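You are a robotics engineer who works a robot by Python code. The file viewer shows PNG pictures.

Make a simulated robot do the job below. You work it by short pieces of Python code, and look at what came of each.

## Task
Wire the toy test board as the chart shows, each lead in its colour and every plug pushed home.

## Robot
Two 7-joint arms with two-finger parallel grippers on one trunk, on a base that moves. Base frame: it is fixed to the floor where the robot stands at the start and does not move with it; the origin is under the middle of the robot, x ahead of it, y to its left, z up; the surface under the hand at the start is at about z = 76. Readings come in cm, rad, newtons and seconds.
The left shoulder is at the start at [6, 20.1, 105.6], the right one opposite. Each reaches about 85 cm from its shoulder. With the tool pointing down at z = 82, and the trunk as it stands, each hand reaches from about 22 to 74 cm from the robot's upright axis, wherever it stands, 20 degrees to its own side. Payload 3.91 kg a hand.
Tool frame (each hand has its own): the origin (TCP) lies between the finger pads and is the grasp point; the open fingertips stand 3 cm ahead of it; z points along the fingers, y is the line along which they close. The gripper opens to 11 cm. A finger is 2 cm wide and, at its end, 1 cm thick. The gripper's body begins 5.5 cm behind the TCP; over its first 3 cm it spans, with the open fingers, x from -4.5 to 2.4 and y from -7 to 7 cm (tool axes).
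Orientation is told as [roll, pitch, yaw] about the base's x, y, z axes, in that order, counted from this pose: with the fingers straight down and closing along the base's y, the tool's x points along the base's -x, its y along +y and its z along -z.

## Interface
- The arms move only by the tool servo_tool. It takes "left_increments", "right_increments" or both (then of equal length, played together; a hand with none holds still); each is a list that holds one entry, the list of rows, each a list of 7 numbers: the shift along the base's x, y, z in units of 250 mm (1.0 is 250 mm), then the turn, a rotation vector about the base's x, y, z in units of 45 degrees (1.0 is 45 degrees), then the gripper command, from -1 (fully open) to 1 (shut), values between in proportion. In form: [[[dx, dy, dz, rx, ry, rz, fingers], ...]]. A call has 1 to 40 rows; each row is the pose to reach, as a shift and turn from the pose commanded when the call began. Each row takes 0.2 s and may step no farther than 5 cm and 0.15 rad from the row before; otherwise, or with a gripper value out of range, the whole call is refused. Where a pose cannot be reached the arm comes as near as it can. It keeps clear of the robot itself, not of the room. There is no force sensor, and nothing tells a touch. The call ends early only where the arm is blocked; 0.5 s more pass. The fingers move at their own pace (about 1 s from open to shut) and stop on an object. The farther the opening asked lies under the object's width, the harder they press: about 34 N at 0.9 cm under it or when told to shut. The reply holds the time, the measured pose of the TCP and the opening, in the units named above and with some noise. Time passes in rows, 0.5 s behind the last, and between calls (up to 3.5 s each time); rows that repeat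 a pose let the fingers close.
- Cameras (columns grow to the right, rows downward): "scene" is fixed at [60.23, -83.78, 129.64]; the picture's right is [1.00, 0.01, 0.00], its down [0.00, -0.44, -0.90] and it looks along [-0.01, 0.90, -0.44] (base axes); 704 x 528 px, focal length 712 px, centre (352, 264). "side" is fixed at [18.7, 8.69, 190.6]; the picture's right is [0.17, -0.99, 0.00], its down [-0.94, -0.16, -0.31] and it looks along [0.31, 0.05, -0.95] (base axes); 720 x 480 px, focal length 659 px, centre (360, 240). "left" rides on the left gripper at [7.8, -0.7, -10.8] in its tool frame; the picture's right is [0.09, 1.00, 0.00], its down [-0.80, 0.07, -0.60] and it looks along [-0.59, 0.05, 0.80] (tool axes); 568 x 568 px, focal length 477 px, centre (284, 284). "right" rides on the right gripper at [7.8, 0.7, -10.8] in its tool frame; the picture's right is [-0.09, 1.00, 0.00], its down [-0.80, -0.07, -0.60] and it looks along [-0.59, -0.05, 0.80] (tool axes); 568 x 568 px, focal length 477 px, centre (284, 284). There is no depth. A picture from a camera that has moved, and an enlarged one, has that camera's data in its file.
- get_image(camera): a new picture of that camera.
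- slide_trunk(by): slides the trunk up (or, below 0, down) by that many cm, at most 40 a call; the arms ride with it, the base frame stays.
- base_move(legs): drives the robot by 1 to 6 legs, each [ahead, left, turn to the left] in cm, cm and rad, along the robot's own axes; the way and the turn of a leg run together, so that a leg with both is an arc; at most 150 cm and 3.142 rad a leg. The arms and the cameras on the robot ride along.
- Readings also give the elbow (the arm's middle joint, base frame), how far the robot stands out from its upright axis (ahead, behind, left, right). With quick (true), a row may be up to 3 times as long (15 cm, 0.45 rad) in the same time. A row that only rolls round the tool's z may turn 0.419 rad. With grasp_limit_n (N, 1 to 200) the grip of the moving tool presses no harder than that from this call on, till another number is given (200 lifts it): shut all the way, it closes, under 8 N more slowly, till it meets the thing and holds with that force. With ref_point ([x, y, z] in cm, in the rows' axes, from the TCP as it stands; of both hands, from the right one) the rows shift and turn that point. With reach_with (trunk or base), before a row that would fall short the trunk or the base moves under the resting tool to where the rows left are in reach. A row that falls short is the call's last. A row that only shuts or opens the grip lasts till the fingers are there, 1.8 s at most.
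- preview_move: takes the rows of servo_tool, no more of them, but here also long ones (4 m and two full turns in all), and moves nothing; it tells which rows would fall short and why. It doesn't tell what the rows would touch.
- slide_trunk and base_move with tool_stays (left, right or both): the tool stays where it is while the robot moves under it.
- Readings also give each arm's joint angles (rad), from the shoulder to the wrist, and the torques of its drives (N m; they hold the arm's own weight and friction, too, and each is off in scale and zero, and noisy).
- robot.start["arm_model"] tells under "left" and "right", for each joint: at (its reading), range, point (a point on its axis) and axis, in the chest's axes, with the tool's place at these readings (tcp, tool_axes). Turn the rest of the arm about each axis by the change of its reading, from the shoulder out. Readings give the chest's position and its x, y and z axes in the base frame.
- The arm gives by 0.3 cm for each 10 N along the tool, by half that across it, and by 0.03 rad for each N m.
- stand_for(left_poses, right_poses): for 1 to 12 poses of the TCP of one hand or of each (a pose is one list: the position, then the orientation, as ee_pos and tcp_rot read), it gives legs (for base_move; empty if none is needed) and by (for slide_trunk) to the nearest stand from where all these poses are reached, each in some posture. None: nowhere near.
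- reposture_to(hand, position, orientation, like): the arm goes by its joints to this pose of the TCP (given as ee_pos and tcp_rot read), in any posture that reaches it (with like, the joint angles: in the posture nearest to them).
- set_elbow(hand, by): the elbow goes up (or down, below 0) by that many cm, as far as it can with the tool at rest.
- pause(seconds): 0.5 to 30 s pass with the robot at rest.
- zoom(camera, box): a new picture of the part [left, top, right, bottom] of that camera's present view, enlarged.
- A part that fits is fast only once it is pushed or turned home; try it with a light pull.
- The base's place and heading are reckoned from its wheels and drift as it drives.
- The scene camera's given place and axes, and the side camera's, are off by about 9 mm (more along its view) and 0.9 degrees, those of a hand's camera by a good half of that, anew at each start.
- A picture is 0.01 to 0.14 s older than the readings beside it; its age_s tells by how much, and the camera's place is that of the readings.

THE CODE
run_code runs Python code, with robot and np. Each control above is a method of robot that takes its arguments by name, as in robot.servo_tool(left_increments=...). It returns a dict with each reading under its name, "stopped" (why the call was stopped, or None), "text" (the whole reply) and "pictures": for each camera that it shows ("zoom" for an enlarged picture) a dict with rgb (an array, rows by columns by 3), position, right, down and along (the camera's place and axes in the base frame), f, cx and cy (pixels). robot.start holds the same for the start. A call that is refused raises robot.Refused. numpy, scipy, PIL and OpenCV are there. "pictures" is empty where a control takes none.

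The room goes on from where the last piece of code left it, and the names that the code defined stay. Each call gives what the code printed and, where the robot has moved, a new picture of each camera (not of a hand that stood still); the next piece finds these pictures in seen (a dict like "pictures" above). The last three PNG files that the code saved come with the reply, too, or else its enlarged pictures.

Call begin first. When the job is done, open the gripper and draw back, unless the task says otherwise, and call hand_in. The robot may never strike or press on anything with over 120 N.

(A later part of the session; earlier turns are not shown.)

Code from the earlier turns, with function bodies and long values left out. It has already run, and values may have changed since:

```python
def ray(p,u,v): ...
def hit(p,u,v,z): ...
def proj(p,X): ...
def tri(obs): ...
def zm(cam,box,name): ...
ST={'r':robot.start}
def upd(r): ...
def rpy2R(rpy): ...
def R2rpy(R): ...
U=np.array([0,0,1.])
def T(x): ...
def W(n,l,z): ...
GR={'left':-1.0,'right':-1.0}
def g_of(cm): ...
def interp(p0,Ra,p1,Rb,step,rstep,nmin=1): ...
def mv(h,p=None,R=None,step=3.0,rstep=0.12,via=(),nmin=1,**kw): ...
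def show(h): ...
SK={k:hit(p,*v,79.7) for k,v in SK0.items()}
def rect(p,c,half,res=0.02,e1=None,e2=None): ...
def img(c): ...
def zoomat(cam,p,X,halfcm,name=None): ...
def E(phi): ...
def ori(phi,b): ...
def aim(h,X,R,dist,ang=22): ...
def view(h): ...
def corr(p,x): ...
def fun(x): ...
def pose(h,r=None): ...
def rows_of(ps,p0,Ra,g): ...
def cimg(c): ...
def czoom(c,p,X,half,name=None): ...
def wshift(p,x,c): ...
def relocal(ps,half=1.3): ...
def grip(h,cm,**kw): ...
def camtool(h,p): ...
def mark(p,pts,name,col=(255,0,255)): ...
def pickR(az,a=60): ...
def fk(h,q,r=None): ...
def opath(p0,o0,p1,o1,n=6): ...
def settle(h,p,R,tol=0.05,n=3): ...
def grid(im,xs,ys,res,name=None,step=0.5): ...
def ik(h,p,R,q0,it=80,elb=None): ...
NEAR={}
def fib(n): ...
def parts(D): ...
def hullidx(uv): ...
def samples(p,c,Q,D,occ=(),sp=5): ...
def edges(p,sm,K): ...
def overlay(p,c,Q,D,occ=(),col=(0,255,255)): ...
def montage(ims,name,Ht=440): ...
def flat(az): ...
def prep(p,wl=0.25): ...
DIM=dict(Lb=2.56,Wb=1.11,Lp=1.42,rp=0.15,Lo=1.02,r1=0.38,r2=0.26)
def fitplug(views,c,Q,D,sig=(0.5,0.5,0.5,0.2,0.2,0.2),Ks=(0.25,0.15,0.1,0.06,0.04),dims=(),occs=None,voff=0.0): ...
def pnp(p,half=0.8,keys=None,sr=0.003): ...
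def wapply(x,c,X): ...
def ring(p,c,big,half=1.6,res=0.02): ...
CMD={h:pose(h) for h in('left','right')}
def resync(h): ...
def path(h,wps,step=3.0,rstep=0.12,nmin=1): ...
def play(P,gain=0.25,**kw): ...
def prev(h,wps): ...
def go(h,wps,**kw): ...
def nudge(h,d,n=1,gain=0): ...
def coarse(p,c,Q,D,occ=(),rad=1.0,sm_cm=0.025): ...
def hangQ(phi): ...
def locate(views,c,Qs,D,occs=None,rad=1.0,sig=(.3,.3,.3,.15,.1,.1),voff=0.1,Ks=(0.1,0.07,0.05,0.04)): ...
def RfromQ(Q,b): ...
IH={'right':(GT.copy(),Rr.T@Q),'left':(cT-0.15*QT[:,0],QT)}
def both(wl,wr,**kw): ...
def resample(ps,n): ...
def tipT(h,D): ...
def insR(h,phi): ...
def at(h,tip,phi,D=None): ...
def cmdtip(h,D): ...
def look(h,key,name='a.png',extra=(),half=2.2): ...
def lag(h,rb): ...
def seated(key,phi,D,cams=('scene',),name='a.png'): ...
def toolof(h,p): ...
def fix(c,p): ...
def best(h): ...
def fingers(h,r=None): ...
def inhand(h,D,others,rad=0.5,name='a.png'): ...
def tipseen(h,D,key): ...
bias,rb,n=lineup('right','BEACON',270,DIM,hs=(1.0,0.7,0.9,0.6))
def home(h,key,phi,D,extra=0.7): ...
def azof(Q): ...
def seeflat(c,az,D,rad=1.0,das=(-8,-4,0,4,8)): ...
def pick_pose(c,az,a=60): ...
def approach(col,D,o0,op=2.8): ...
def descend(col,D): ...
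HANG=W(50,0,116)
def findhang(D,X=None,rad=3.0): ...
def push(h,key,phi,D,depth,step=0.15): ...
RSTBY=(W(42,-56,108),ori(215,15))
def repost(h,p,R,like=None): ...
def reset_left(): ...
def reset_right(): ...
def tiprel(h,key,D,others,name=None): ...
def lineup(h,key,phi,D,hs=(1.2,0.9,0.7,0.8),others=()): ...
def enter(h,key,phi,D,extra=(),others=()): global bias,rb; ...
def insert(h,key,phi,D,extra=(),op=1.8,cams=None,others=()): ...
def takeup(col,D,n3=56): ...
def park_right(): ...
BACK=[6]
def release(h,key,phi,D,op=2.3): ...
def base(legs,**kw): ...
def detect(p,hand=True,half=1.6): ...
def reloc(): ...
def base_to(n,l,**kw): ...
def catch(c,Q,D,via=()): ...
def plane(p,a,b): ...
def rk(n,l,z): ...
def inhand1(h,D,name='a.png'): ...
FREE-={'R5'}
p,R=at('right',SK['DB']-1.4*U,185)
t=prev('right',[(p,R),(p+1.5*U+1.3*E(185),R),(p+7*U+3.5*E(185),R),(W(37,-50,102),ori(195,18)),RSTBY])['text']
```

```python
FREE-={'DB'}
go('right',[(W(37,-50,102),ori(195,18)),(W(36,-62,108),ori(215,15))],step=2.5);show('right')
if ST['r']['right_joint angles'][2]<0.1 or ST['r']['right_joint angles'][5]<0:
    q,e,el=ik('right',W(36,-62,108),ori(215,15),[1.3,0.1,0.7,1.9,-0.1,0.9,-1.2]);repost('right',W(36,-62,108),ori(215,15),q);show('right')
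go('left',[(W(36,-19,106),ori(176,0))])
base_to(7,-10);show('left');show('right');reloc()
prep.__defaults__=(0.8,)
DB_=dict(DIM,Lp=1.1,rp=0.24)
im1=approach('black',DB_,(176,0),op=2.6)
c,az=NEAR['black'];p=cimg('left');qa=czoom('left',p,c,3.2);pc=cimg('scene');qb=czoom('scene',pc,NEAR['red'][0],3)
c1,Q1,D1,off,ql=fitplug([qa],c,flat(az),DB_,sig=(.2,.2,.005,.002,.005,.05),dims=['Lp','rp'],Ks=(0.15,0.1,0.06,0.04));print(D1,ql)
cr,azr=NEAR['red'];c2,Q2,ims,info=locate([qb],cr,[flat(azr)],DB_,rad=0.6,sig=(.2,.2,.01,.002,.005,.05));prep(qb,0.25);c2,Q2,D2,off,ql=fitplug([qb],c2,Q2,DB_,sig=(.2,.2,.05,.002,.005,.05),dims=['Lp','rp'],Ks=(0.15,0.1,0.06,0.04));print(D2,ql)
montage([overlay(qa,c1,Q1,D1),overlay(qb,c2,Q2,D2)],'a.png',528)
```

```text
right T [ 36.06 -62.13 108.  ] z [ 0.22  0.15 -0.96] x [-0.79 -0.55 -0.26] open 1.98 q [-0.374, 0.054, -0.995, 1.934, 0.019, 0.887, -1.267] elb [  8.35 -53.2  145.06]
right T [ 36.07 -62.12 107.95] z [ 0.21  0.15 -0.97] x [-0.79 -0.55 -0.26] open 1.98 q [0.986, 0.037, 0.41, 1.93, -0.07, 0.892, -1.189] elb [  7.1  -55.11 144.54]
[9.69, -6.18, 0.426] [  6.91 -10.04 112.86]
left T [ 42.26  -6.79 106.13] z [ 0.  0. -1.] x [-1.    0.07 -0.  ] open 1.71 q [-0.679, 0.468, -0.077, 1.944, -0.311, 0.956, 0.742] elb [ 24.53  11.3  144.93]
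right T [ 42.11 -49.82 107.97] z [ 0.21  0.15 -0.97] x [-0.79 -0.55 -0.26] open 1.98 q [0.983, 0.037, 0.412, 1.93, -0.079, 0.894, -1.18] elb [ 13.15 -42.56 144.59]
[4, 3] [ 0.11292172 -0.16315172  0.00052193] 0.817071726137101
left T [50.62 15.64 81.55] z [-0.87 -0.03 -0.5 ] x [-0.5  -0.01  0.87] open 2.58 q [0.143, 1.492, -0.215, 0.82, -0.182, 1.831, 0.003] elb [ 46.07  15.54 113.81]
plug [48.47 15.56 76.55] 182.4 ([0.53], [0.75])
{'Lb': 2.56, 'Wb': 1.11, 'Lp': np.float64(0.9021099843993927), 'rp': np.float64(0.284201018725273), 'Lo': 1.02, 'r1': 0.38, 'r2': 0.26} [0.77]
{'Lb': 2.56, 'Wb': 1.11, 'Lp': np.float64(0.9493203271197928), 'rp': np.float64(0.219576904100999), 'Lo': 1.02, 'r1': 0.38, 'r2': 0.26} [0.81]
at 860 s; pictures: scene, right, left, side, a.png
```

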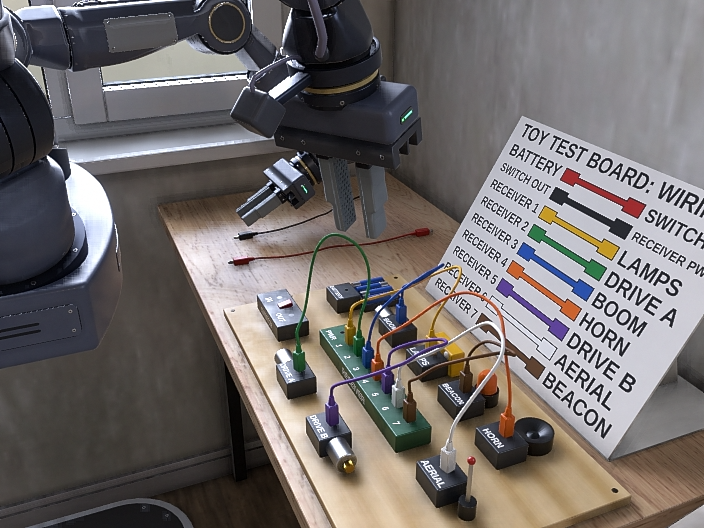

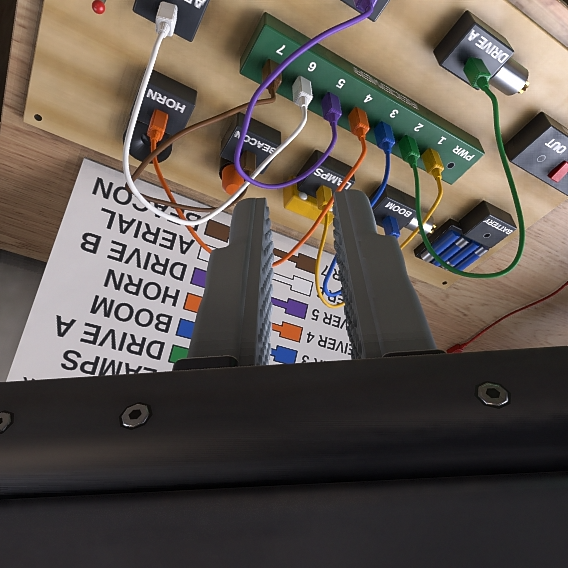

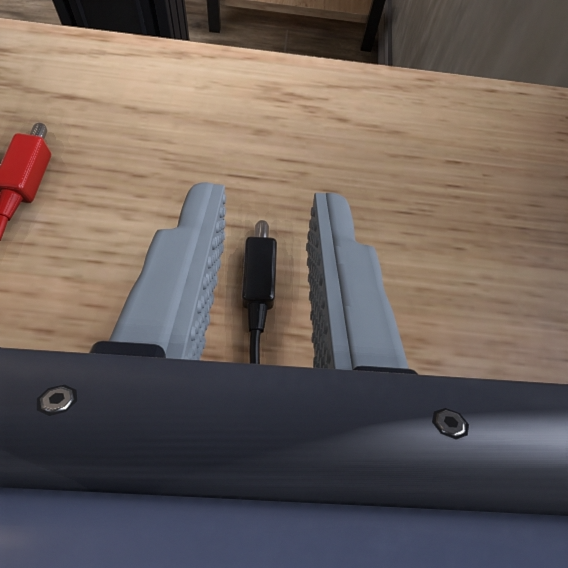

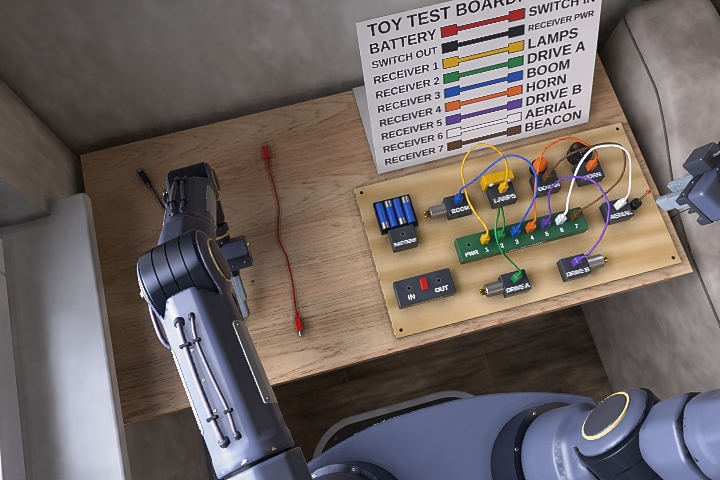

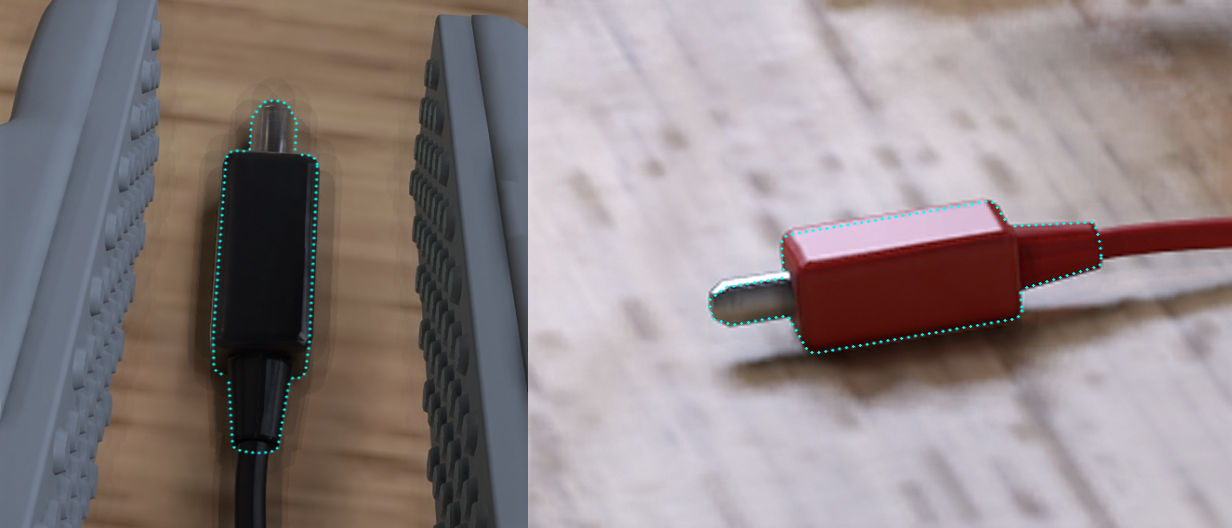

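```python
DP=dict(DIM,Lp=0.96,rp=0.272);prep.__defaults__=(0.8,)
im=takeup('black',DP,58)
base_to(-2,-12,tool_stays='left');show('left');show('right')
go('left',[(HANG,ori(90,-10))],step=0.3);go('right',[(W(42,-46,108),ori(205,15))]);upd(robot.pause(seconds=10));reloc()
c,Q,ims=findhang(DP);montage([im]+ims,'a.png',300)
```

```text
plug [48.3  15.53 76.55] 183.0 ([0.55], [0.7])
opening 1.09
opening 1.09
[3.5, -11.63, 0.424] [ -1.41 -12.41 112.99]
left T [ 4.9830e+01 -1.0000e-02  1.1595e+02] z [ 0.    0.18 -0.98] x [-0.    0.98  0.18] open 1.09 q [-0.311, 0.614, 0.131, 1.279, -0.553, 1.501, -1.033] elb [ 23.04  11.84 140.96]
right T [ 33.99 -52.4  107.87] z [ 0.21  0.15 -0.97] x [-0.79 -0.55 -0.26] open 1.98 q [0.984, 0.035, 0.41, 1.932, -0.077, 0.894, -1.182] elb [  4.76 -45.23 144.01]
[0, 2] [-0.06928564  0.00659462 -0.00266577] 0.14652050903910663
hanging [50.64 -4.92 85.8 ] phi 279 axis [ 0.01  0.05 -1.  ] ([0.67, 0.44], [0.93, 0.87], [array([-0.3,  0.1]), array([-0. , -0.3])])
at 908 s; pictures: scene, right, left, side, a.png
```

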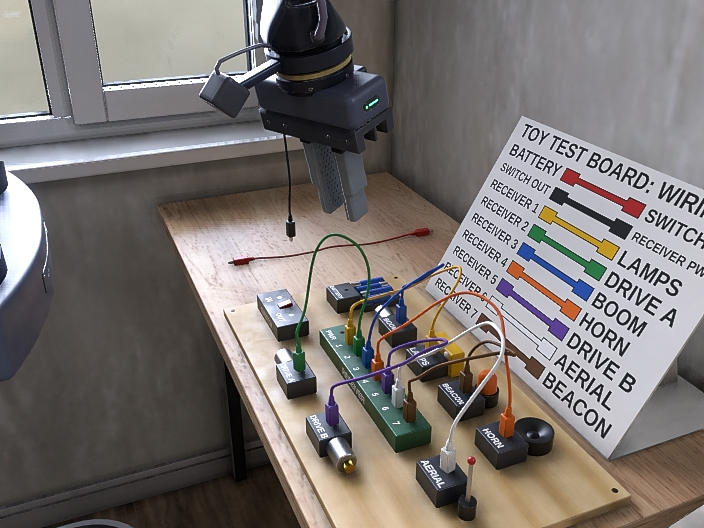

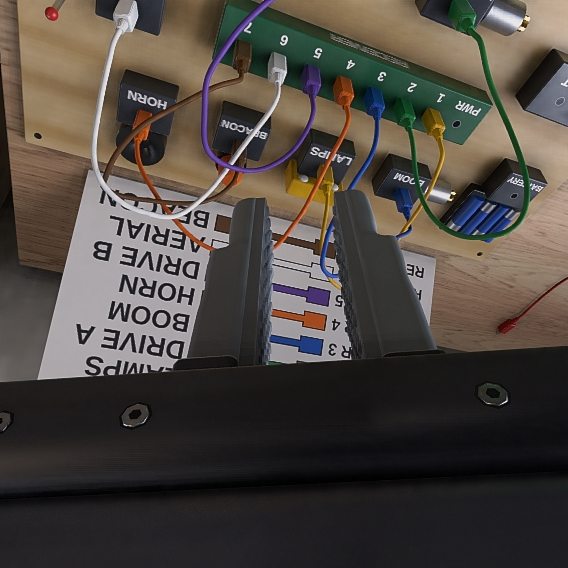

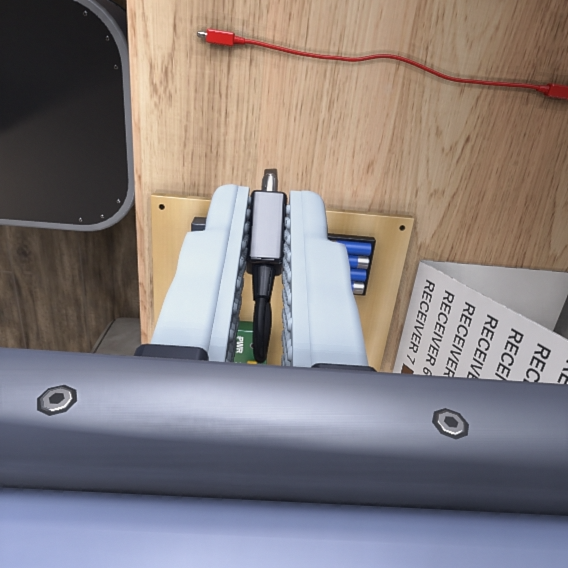

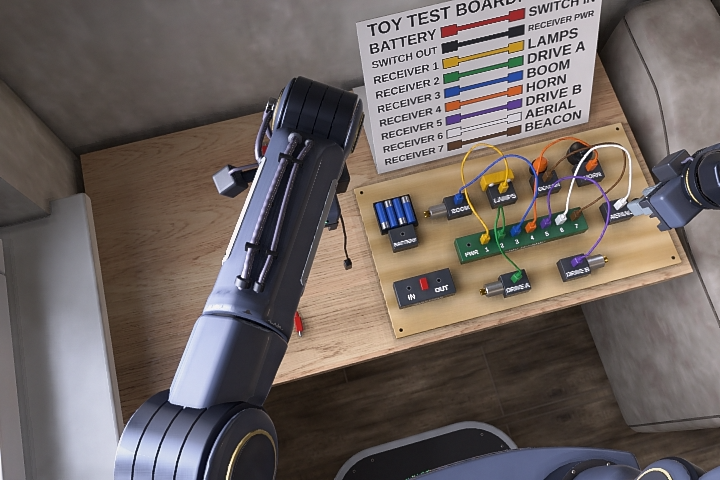

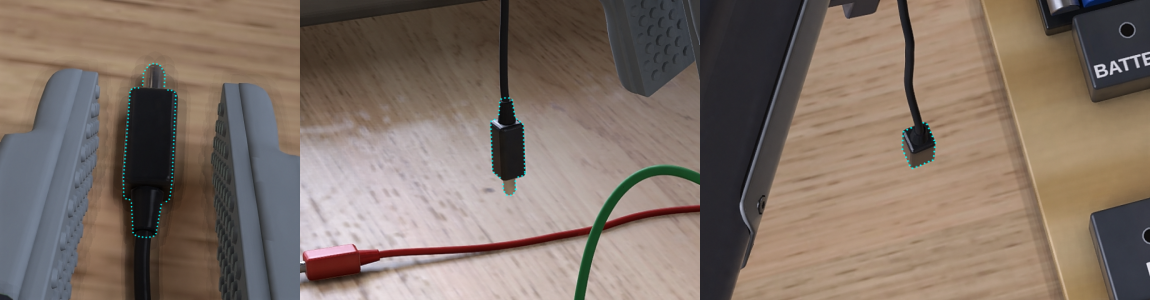

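```python
GT=np.array([-0.4,0,3.03])
ims=catch(c,Q,DP,via=[(W(44,-28,108),ori(255,25))]);montage(ims,'b.png',300)
both([(W(50,-1,115),ori(90,0)),at('left',W(51,-4,104),90,DP),at('left',W(52,-9,97),90,DP),at('left',W(51.5,-18,91),90,DP),at('left',W(50.5,-24,86),90,DP),at('left',SK['PWR']+W(0,0.6,3),90,DP)],
     [at('right',W(48,-8,89),265,DP),at('right',W(41,-13,90),230,DP),at('right',W(37,-18,89),205,DP),at('right',W(36,-22,88),195,DP),at('right',W(36,-22.5,87),195,DP),at('right',W(36,-22.5,87),195,DP)],step=2,rstep=0.1)
show('left');show('right')
IH['left']=inhand1('left',DP,'d.png');resL=inhand('left',DP,['scene','right'])
```

```text
right T [51.35 -9.51 88.  ] z [-0.08  0.58 -0.81] x [ 0.13 -0.8  -0.59] open 2.96 q [0.236, 1.265, 0.646, 1.386, -0.529, 0.714, -1.274] elb [ 35.72 -43.06 120.1 ]
hanging [50.6  -4.93 85.76] shift [-0.04 -0.01 -0.04] w [ 0.19 -0.98 -0.05] ([0.62, 0.63], [0.72, 0.8], [array([-1.6,  0.6]), array([0.6, 1. ])])
opening 1.08
left T [ 50.23 -24.11  87.1 ] z [-0.   -0.5  -0.87] x [ 0.    0.87 -0.5 ] open 1.09 q [-0.22, 1.257, 0.244, 1.326, -0.136, 0.52, -1.164] elb [ 35.81   4.81 125.24]
right T [ 34.1  -22.94  91.58] z [ 0.52  0.14 -0.84] x [-0.81 -0.22 -0.54] open 1.08 q [-0.604, 0.792, -0.375, 2.517, 0.164, -0.602, -0.127] elb [ 24.45 -27.77 139.85]
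left c [-0.566  0.096  2.852] tip [0.55 0.1  4.79] 0.63 [0.91]
right 3 [ 0.05  0.09 -0.04]
left pnp 0 [0. 0. 0.] c [-0.391  0.095  2.757] axis [ 0.506 -0.001  0.863] b 30.4 tip [0.74 0.09 4.69] ([0.6, 0.57, 0.64], [0.86, 0.96, 0.82], [array([ 0.5, -9.9]), array([-2.6, -2.5]), array([-6.9,  5.6])])
at 922 s; pictures: scene, right, left, side, b.png, d.png, a.png
```

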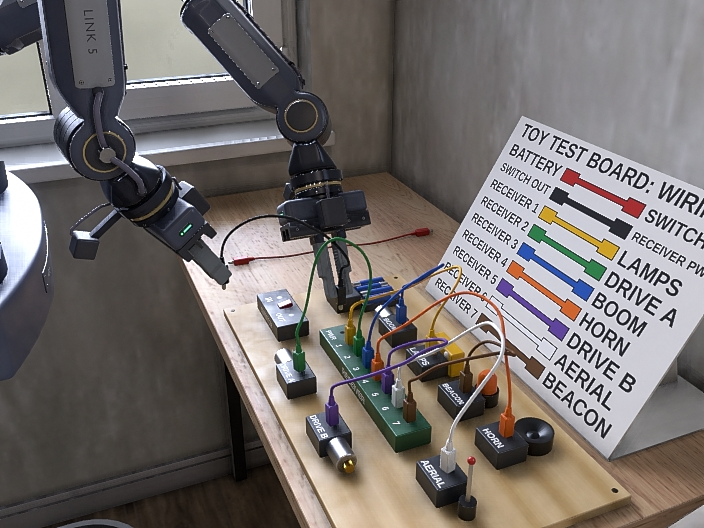

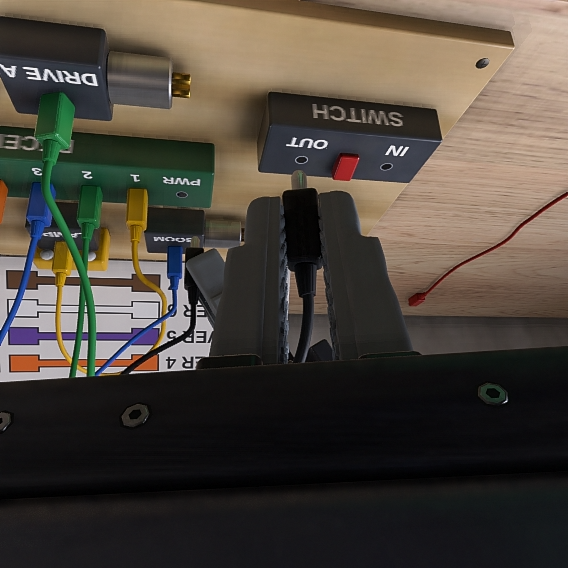

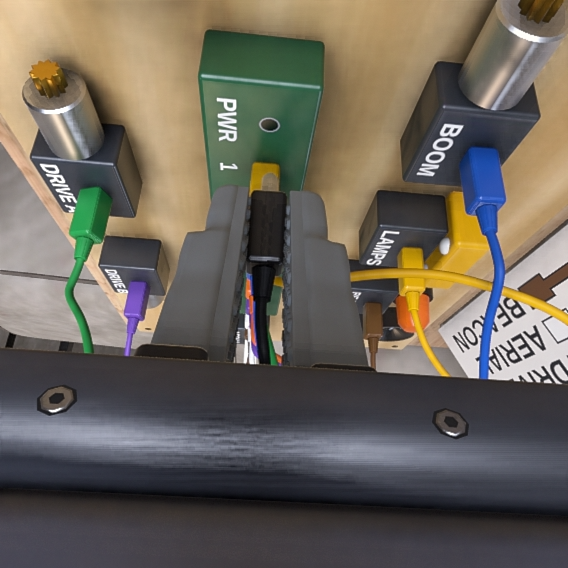

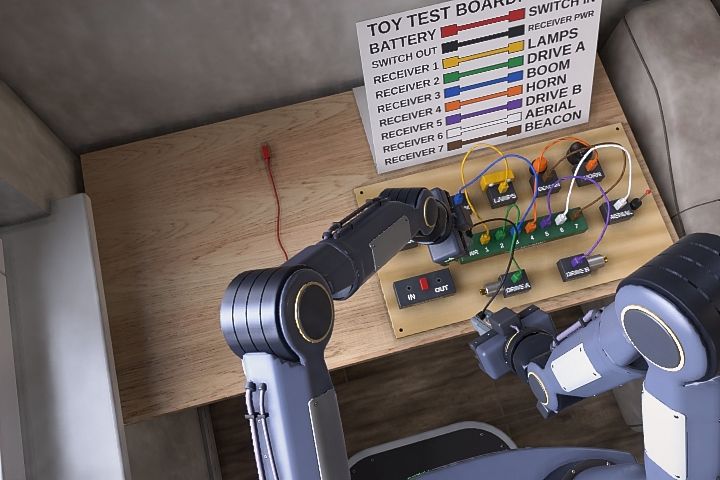

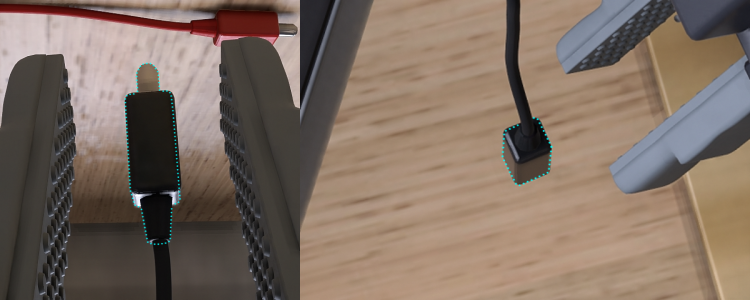

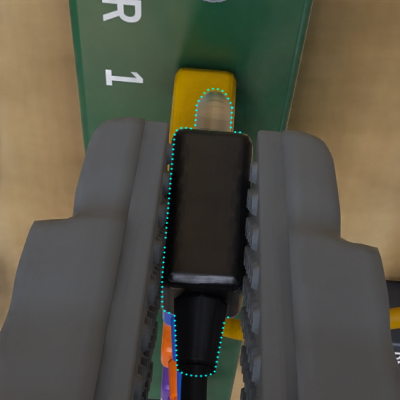

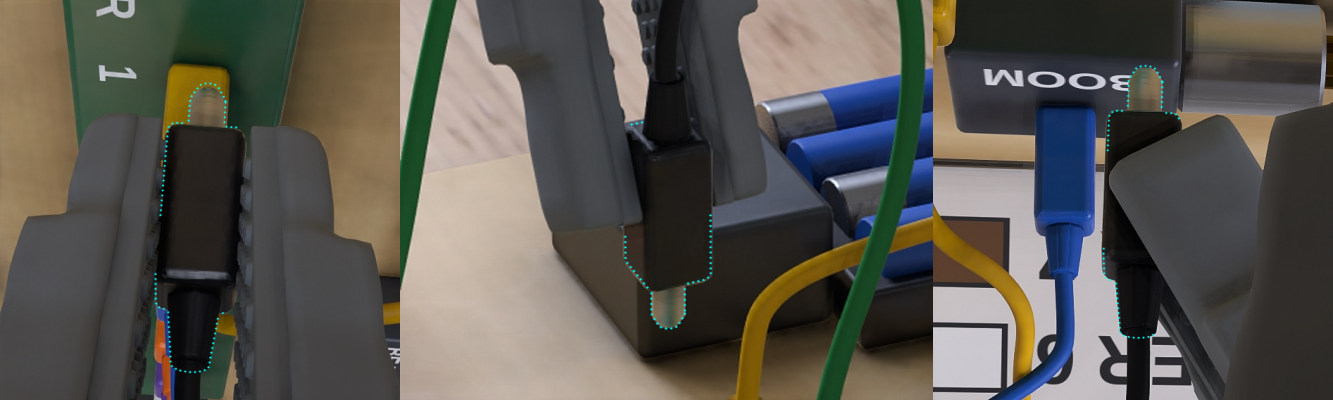

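```python
_ring=ring
def ring(p,c,big,half=1.6,res=0.02): return _ring(p,c,big,half+(0.4 if big else 0),res)
p=cimg('left');Y,s=ring(p,SK['PWR'],True,0.9);print(T(Y-SK['PWR']),s)
def home(h,key,phi,D,extra=0.7):
    Lp=D['Lp']
    for d in([Lp-0.5] if Lp>1.2 else [])+[Lp+0.1,Lp+0.4,Lp+extra]:
        push(h,key,phi,D,d)
        if lag(h,rb)[2]>0.85: break
    return d-lag(h,rb)[2]
enter('left','PWR',90,DP,extra=('right',),others=('right',))
```

```text
[-0.05 -0.43  0.  ] 0.8703206777572632
[own [0.1  0.21 0.97] res 1.2] 1.2 [0.1  0.32 1.07] 1 True | [own [-0.   -0.14  0.86] res 0.8] 0.9 [-0.   -0.09  0.9 ] 1 True | [own [-0.02 -0.12  0.66] res 1.1] 0.7 [-0.02 -0.06  0.72] 1 True | [own [ 0.13 -0.05  0.68] res 1.1] 0.8 [0.14 0.02 0.74] 1 True | bias [ 0.12  0.26 -0.13] sd [0.05 0.05 0.03]
depth 0.30 lag [0.05 0.09 0.01] seen [-0.1  -0.23 -0.17] 0
depth 0.55 lag [0.05 0.03 0.11] seen [-0.11 -0.24 -0.4 ] 0
at 928 s; pictures: scene, left, side, a.png, b.png
```

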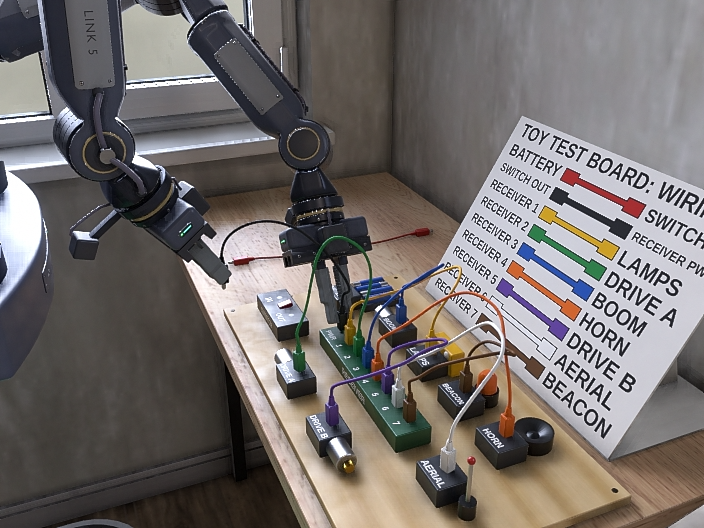

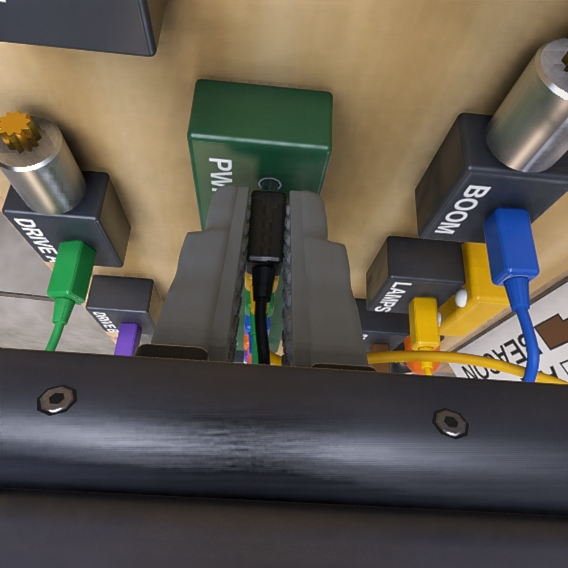

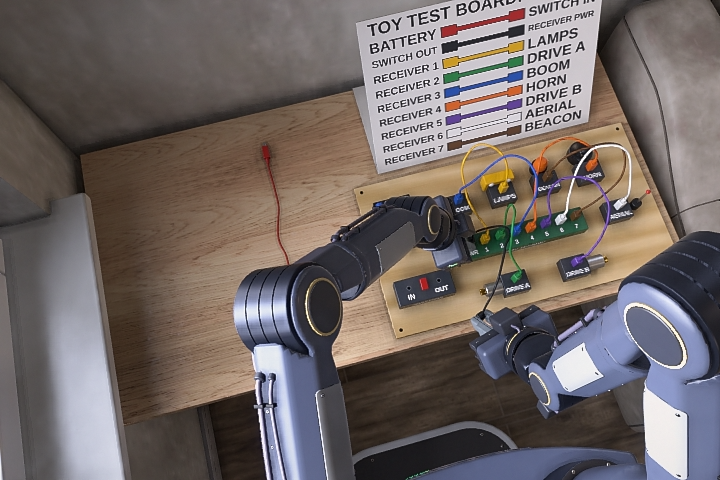

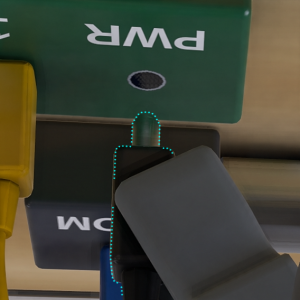

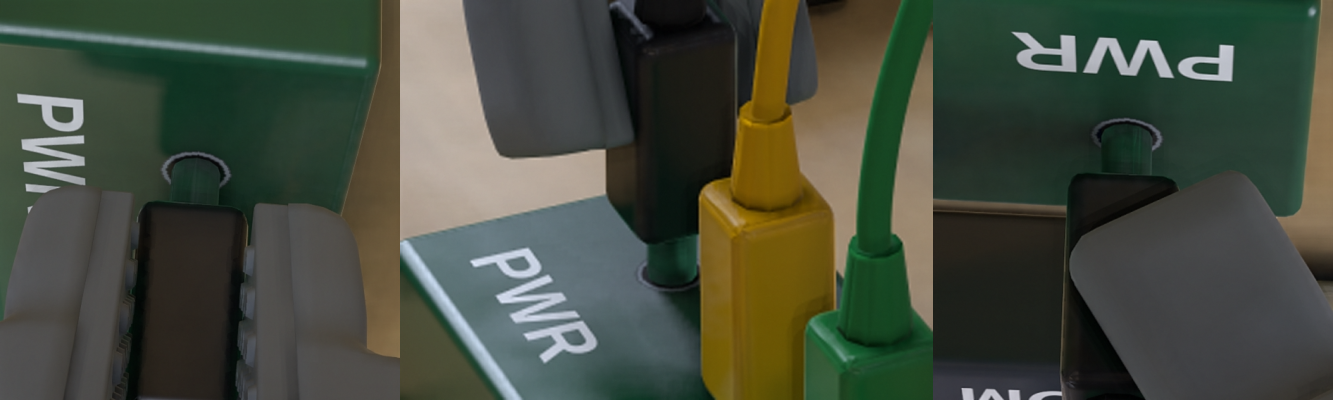

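```python
dep=home('left','PWR',90,DP);print('reached',dep);assert dep>0.76
release('left','PWR',90,DP,2.0);seated('PWR',90,DP,('scene','right'),'c.png');FREE-={'PWR'}
p,R=CMD['left'];GR['left']=g_of(6);go('left',[(p+W(0,8,2),R),(W(47,-5,92),ori(85,25))],step=2);show('left')
go('right',[at('right',W(41,-20.5,86),185,DP),at('right',SK['OUT']+3*U,181,DP)],step=1.5,rstep=0.08);show('right')
IH['right']=inhand1('right',DP,None);resR=inhand('right',DP,['scene','left'])
```

```text
depth 1.06 lag [-0.04  0.13  0.23] seen [-0.05 -0.02 -0.71] 0
depth 1.36 lag [0.01 0.01 0.34] seen [ 0.01 -0.16 -0.9 ] 0
depth 1.66 lag [0.02 0.   0.64] seen [ 0.02 -0.17 -0.89] 0
reached 1.02
PWR height above seat 0.00 [0.88]
PWR height above seat 0.00 [0.89]
left T [47.04 -4.95 91.95] z [-0.03 -0.42 -0.91] x [ 0.08  0.9  -0.42] open 6.0 q [0.106, 0.874, 0.258, 1.681, -0.188, 0.639, -1.436] elb [ 30.22  17.79 132.39]
right T [ 43.42 -19.58  87.16] z [ 0.55  0.01 -0.84] x [-0.84 -0.02 -0.55] open 1.08 q [-0.686, 1.044, -0.417, 2.14, 0.475, -0.426, -0.063] elb [ 26.71 -20.99 135.2 ]
right c [-0.365  0.028  3.084] tip [0.86 0.03 4.96] 0.6 [0.91]
left 3 [ 0.07  0.34 -0.1 ]
right pnp 2 [0.05 0.12 0.02] c [-0.304  0.031  2.929] axis [0.552 0.003 0.834] b 33.5 tip [0.93 0.04 4.8 ] ([0.58, 0.64, 0.48], [0.91, 0.94, 0.6], [array([0.8, 0.7]), array([0.8, 0.8]), array([-1. ,  0.2])])
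at 939 s; pictures: scene, right, left, side, c.png, a.png
```

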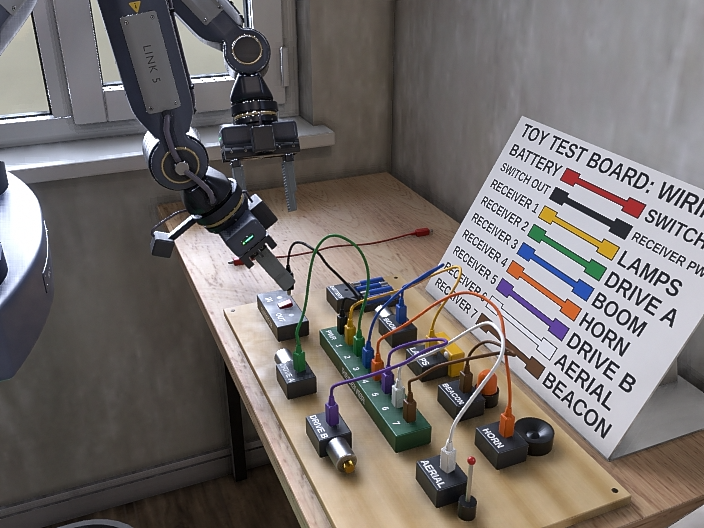

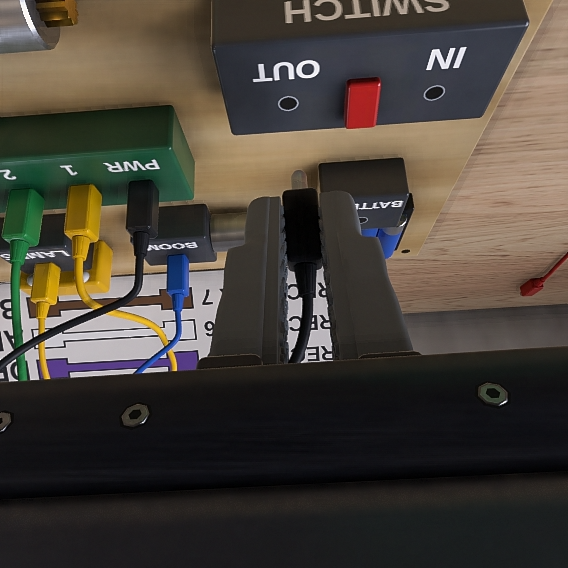

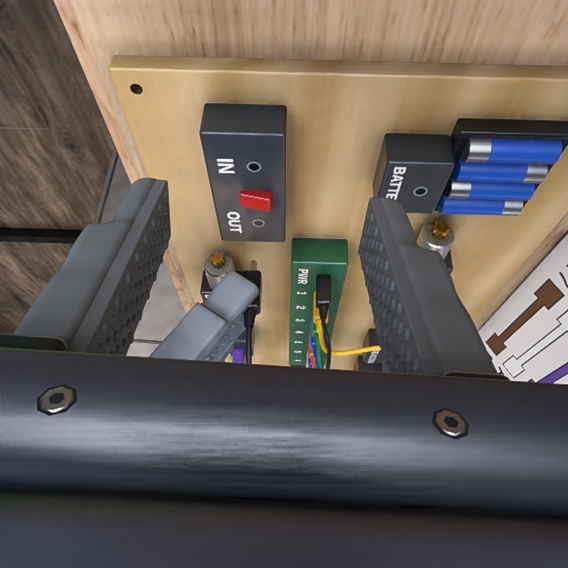

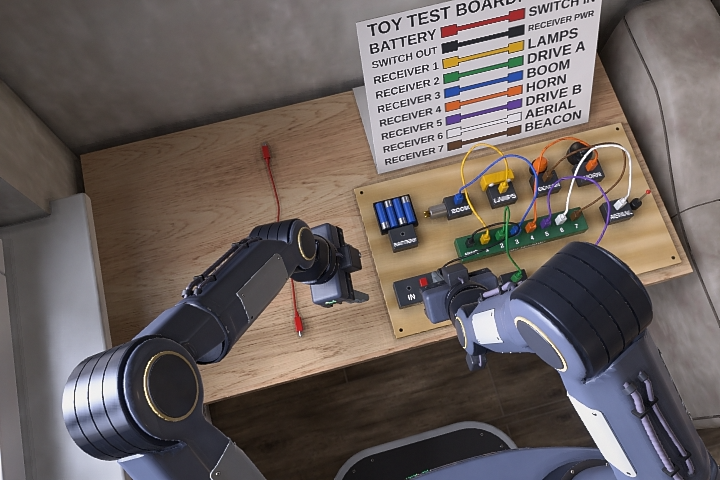

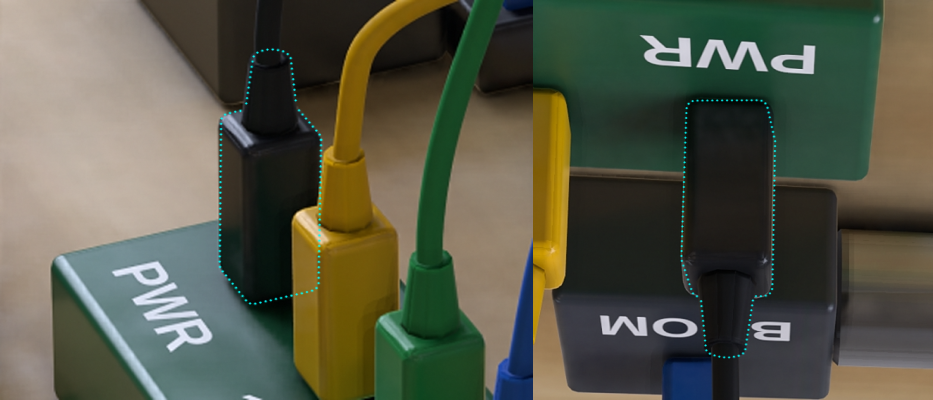

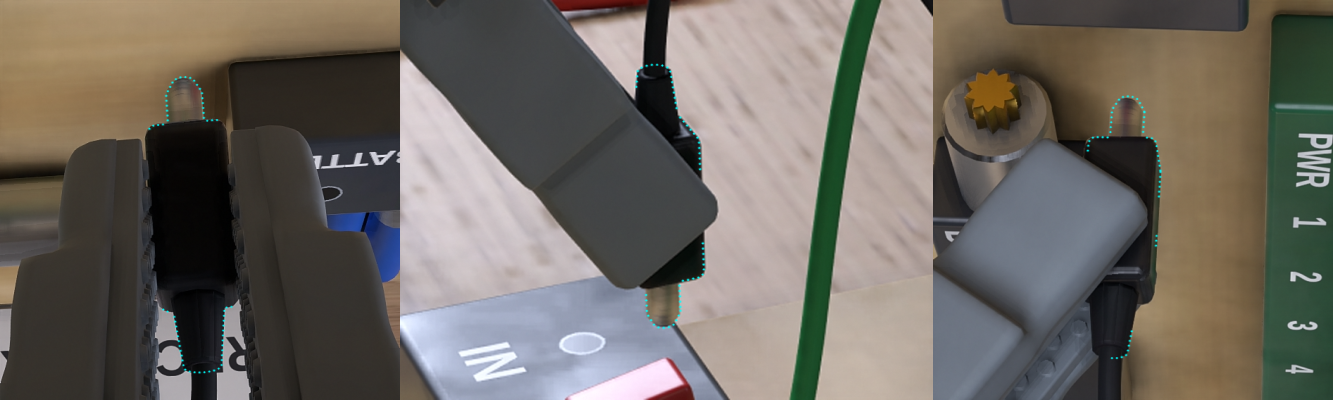

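```python
IH['right']=resR;BACK[0]=4
pc=cimg('scene');sw0=czoom('scene',pc,W(45.4,-17,80),2.5)['rgb']
p,R=at('right',SK['OUT']-0.96*U,180,DP);t=prev('right',[(p,R),(p+1.5*U+1.3*E(180),R),(p+7*U+4*E(180),R),(W(36,-24,101),ori(190,18)),(W(40,-46,108),ori(205,15))])['text'];print(t)
assert t.startswith('every')
enter('right','OUT',180,DP,extra=('left',),others=('left',));look('right','OUT','c.png',extra=('left',),half=3.2)
```

```text
every row is in reach
[own [-0.    0.19  1.25] res 0.4] 1.2 [0.02 0.18 1.24] 2 True | [own [0.05 0.06 0.99] res 0.4] 0.9 [0.07 0.05 0.98] 2 True | [own [ 0.01 -0.06  0.71] res 0.0] 0.7 [ 0.03 -0.07  0.71] 2 True | [own [-0.03 -0.05  0.86] res 0.0] 0.8 [-0.01 -0.06  0.85] 2 True | bias [0.06 0.17 0.1 ] sd [0.03 0.04 0.04]
depth 0.30 lag [ 0.09 -0.05  0.04] seen [-0.03  0.   -0.24] 1
depth 0.55 lag [ 0.08 -0.07  0.17] seen [-0.1  -0.02 -0.36] 1
at 945 s; pictures: scene, right, side, a.png, b.png, c.png
```

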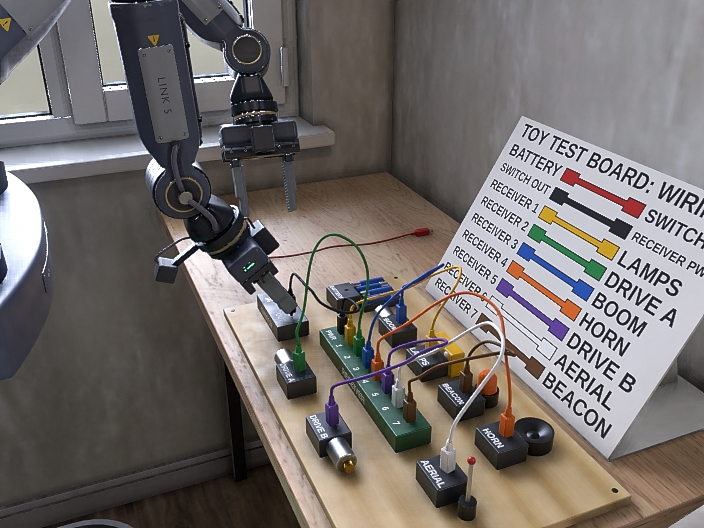

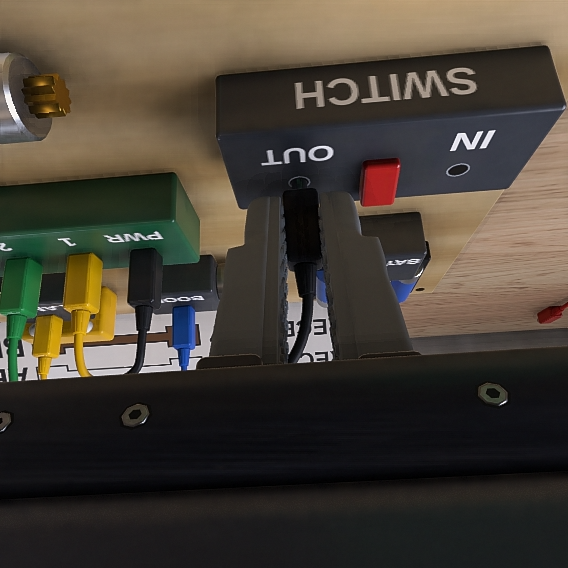

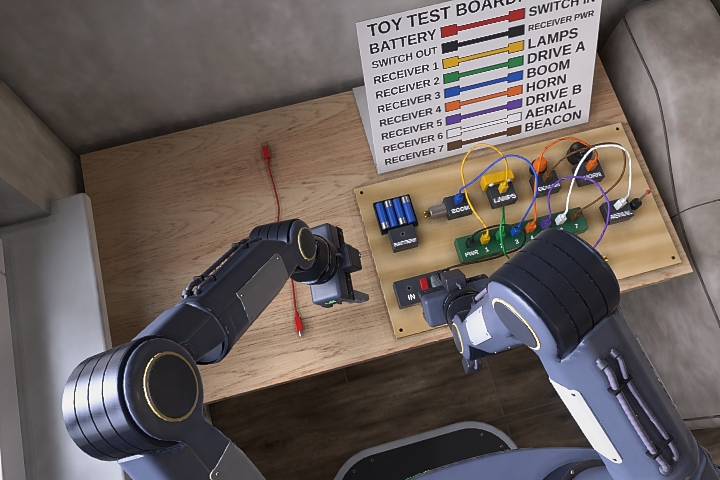

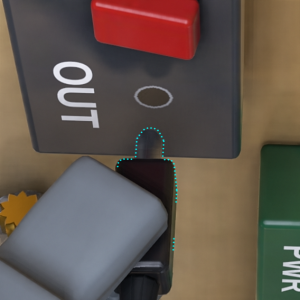

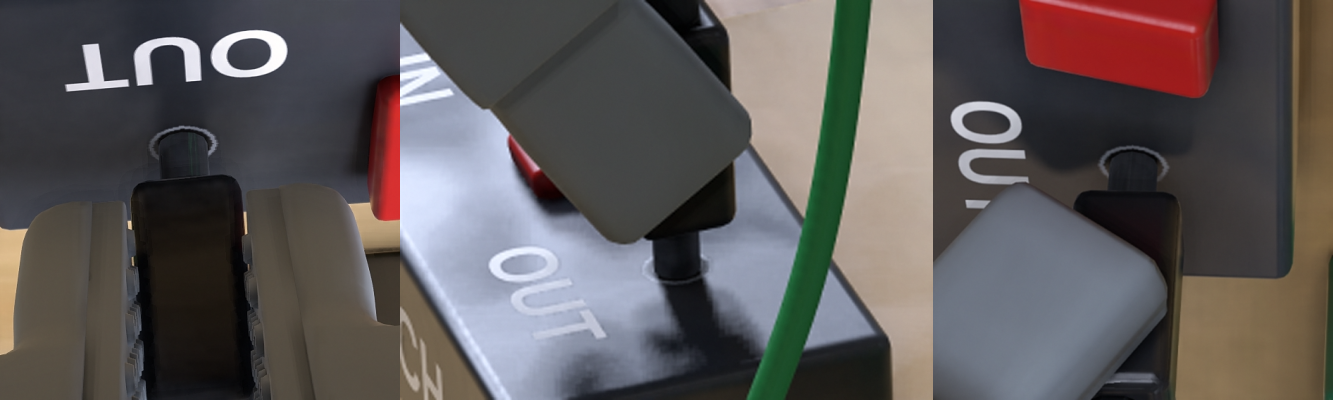

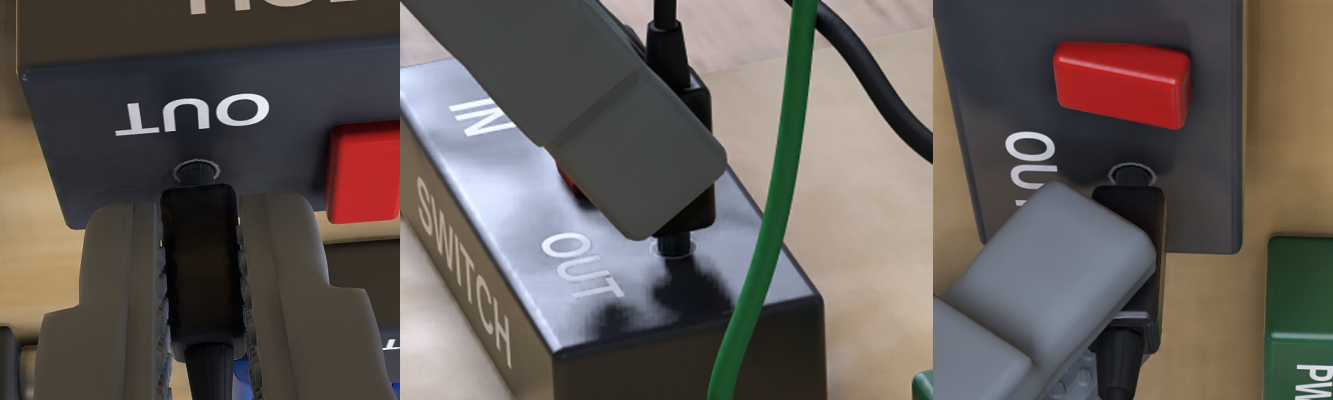

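```python
dep=home('right','OUT',180,DP)
print(dep)
```

```text
depth 1.06 lag [ 0.01 -0.02  0.24] seen [-0.12 -0.03 -0.76] 1
depth 1.36 lag [0.15 0.01 0.36] seen [ 0.01  0.02 -0.97] 1
depth 1.66 lag [0.13 0.02 0.65] seen [ 0.01  0.01 -0.98] 1
1.0099999999999998
at 947 s; pictures: scene, right, side
```

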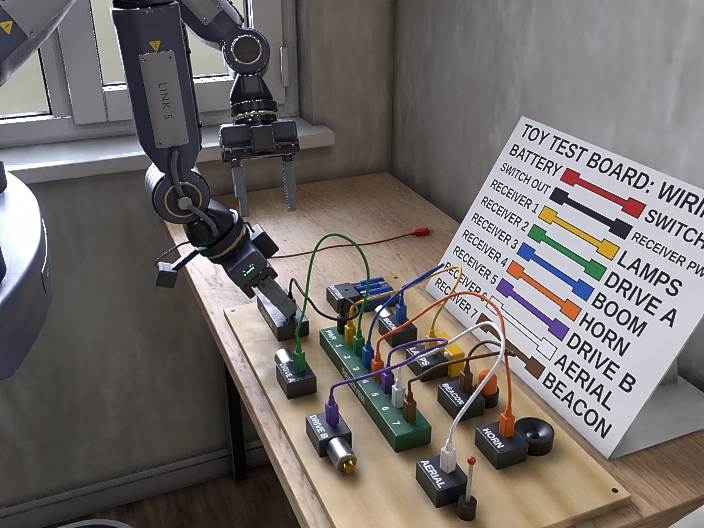

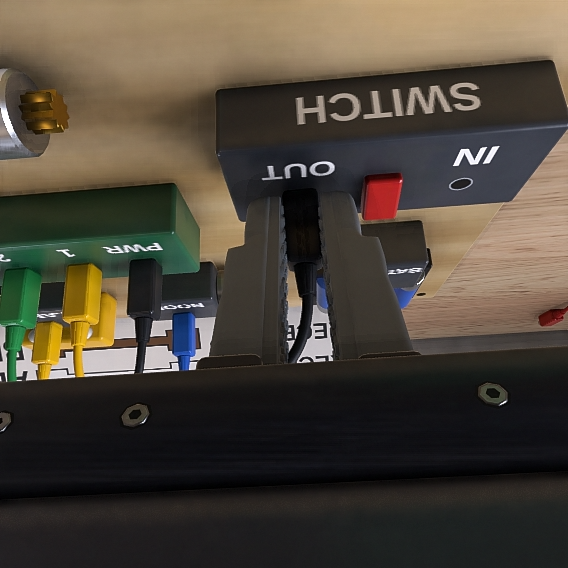

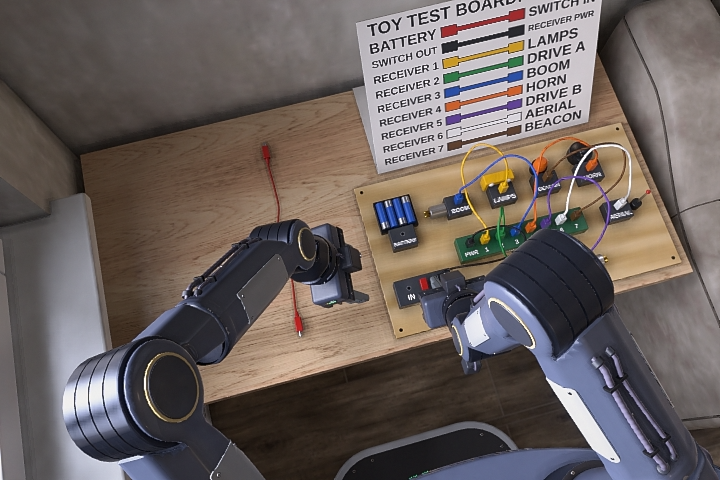

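```python
release('right','OUT',180,DP,1.6)
seated('OUT',180,DP,('scene','left','right'),'c.png'); FREE-={'OUT'}
print(pose('right') if 'pose' in globals() else None)
```

```text
OUT height above seat -0.00 [0.88]
OUT height above seat -0.02 [0.87]
OUT height above seat -0.02 [0.88]
(array([44.06084491, -1.6775493 , 90.15      ]), array([[-0.75857639, -0.40935139,  0.50694507],
       [-0.34186542,  0.91237339,  0.22517289],
       [-0.55469803, -0.00249615, -0.83204799]]))
at 951 s; pictures: scene, right, side, c.png
```

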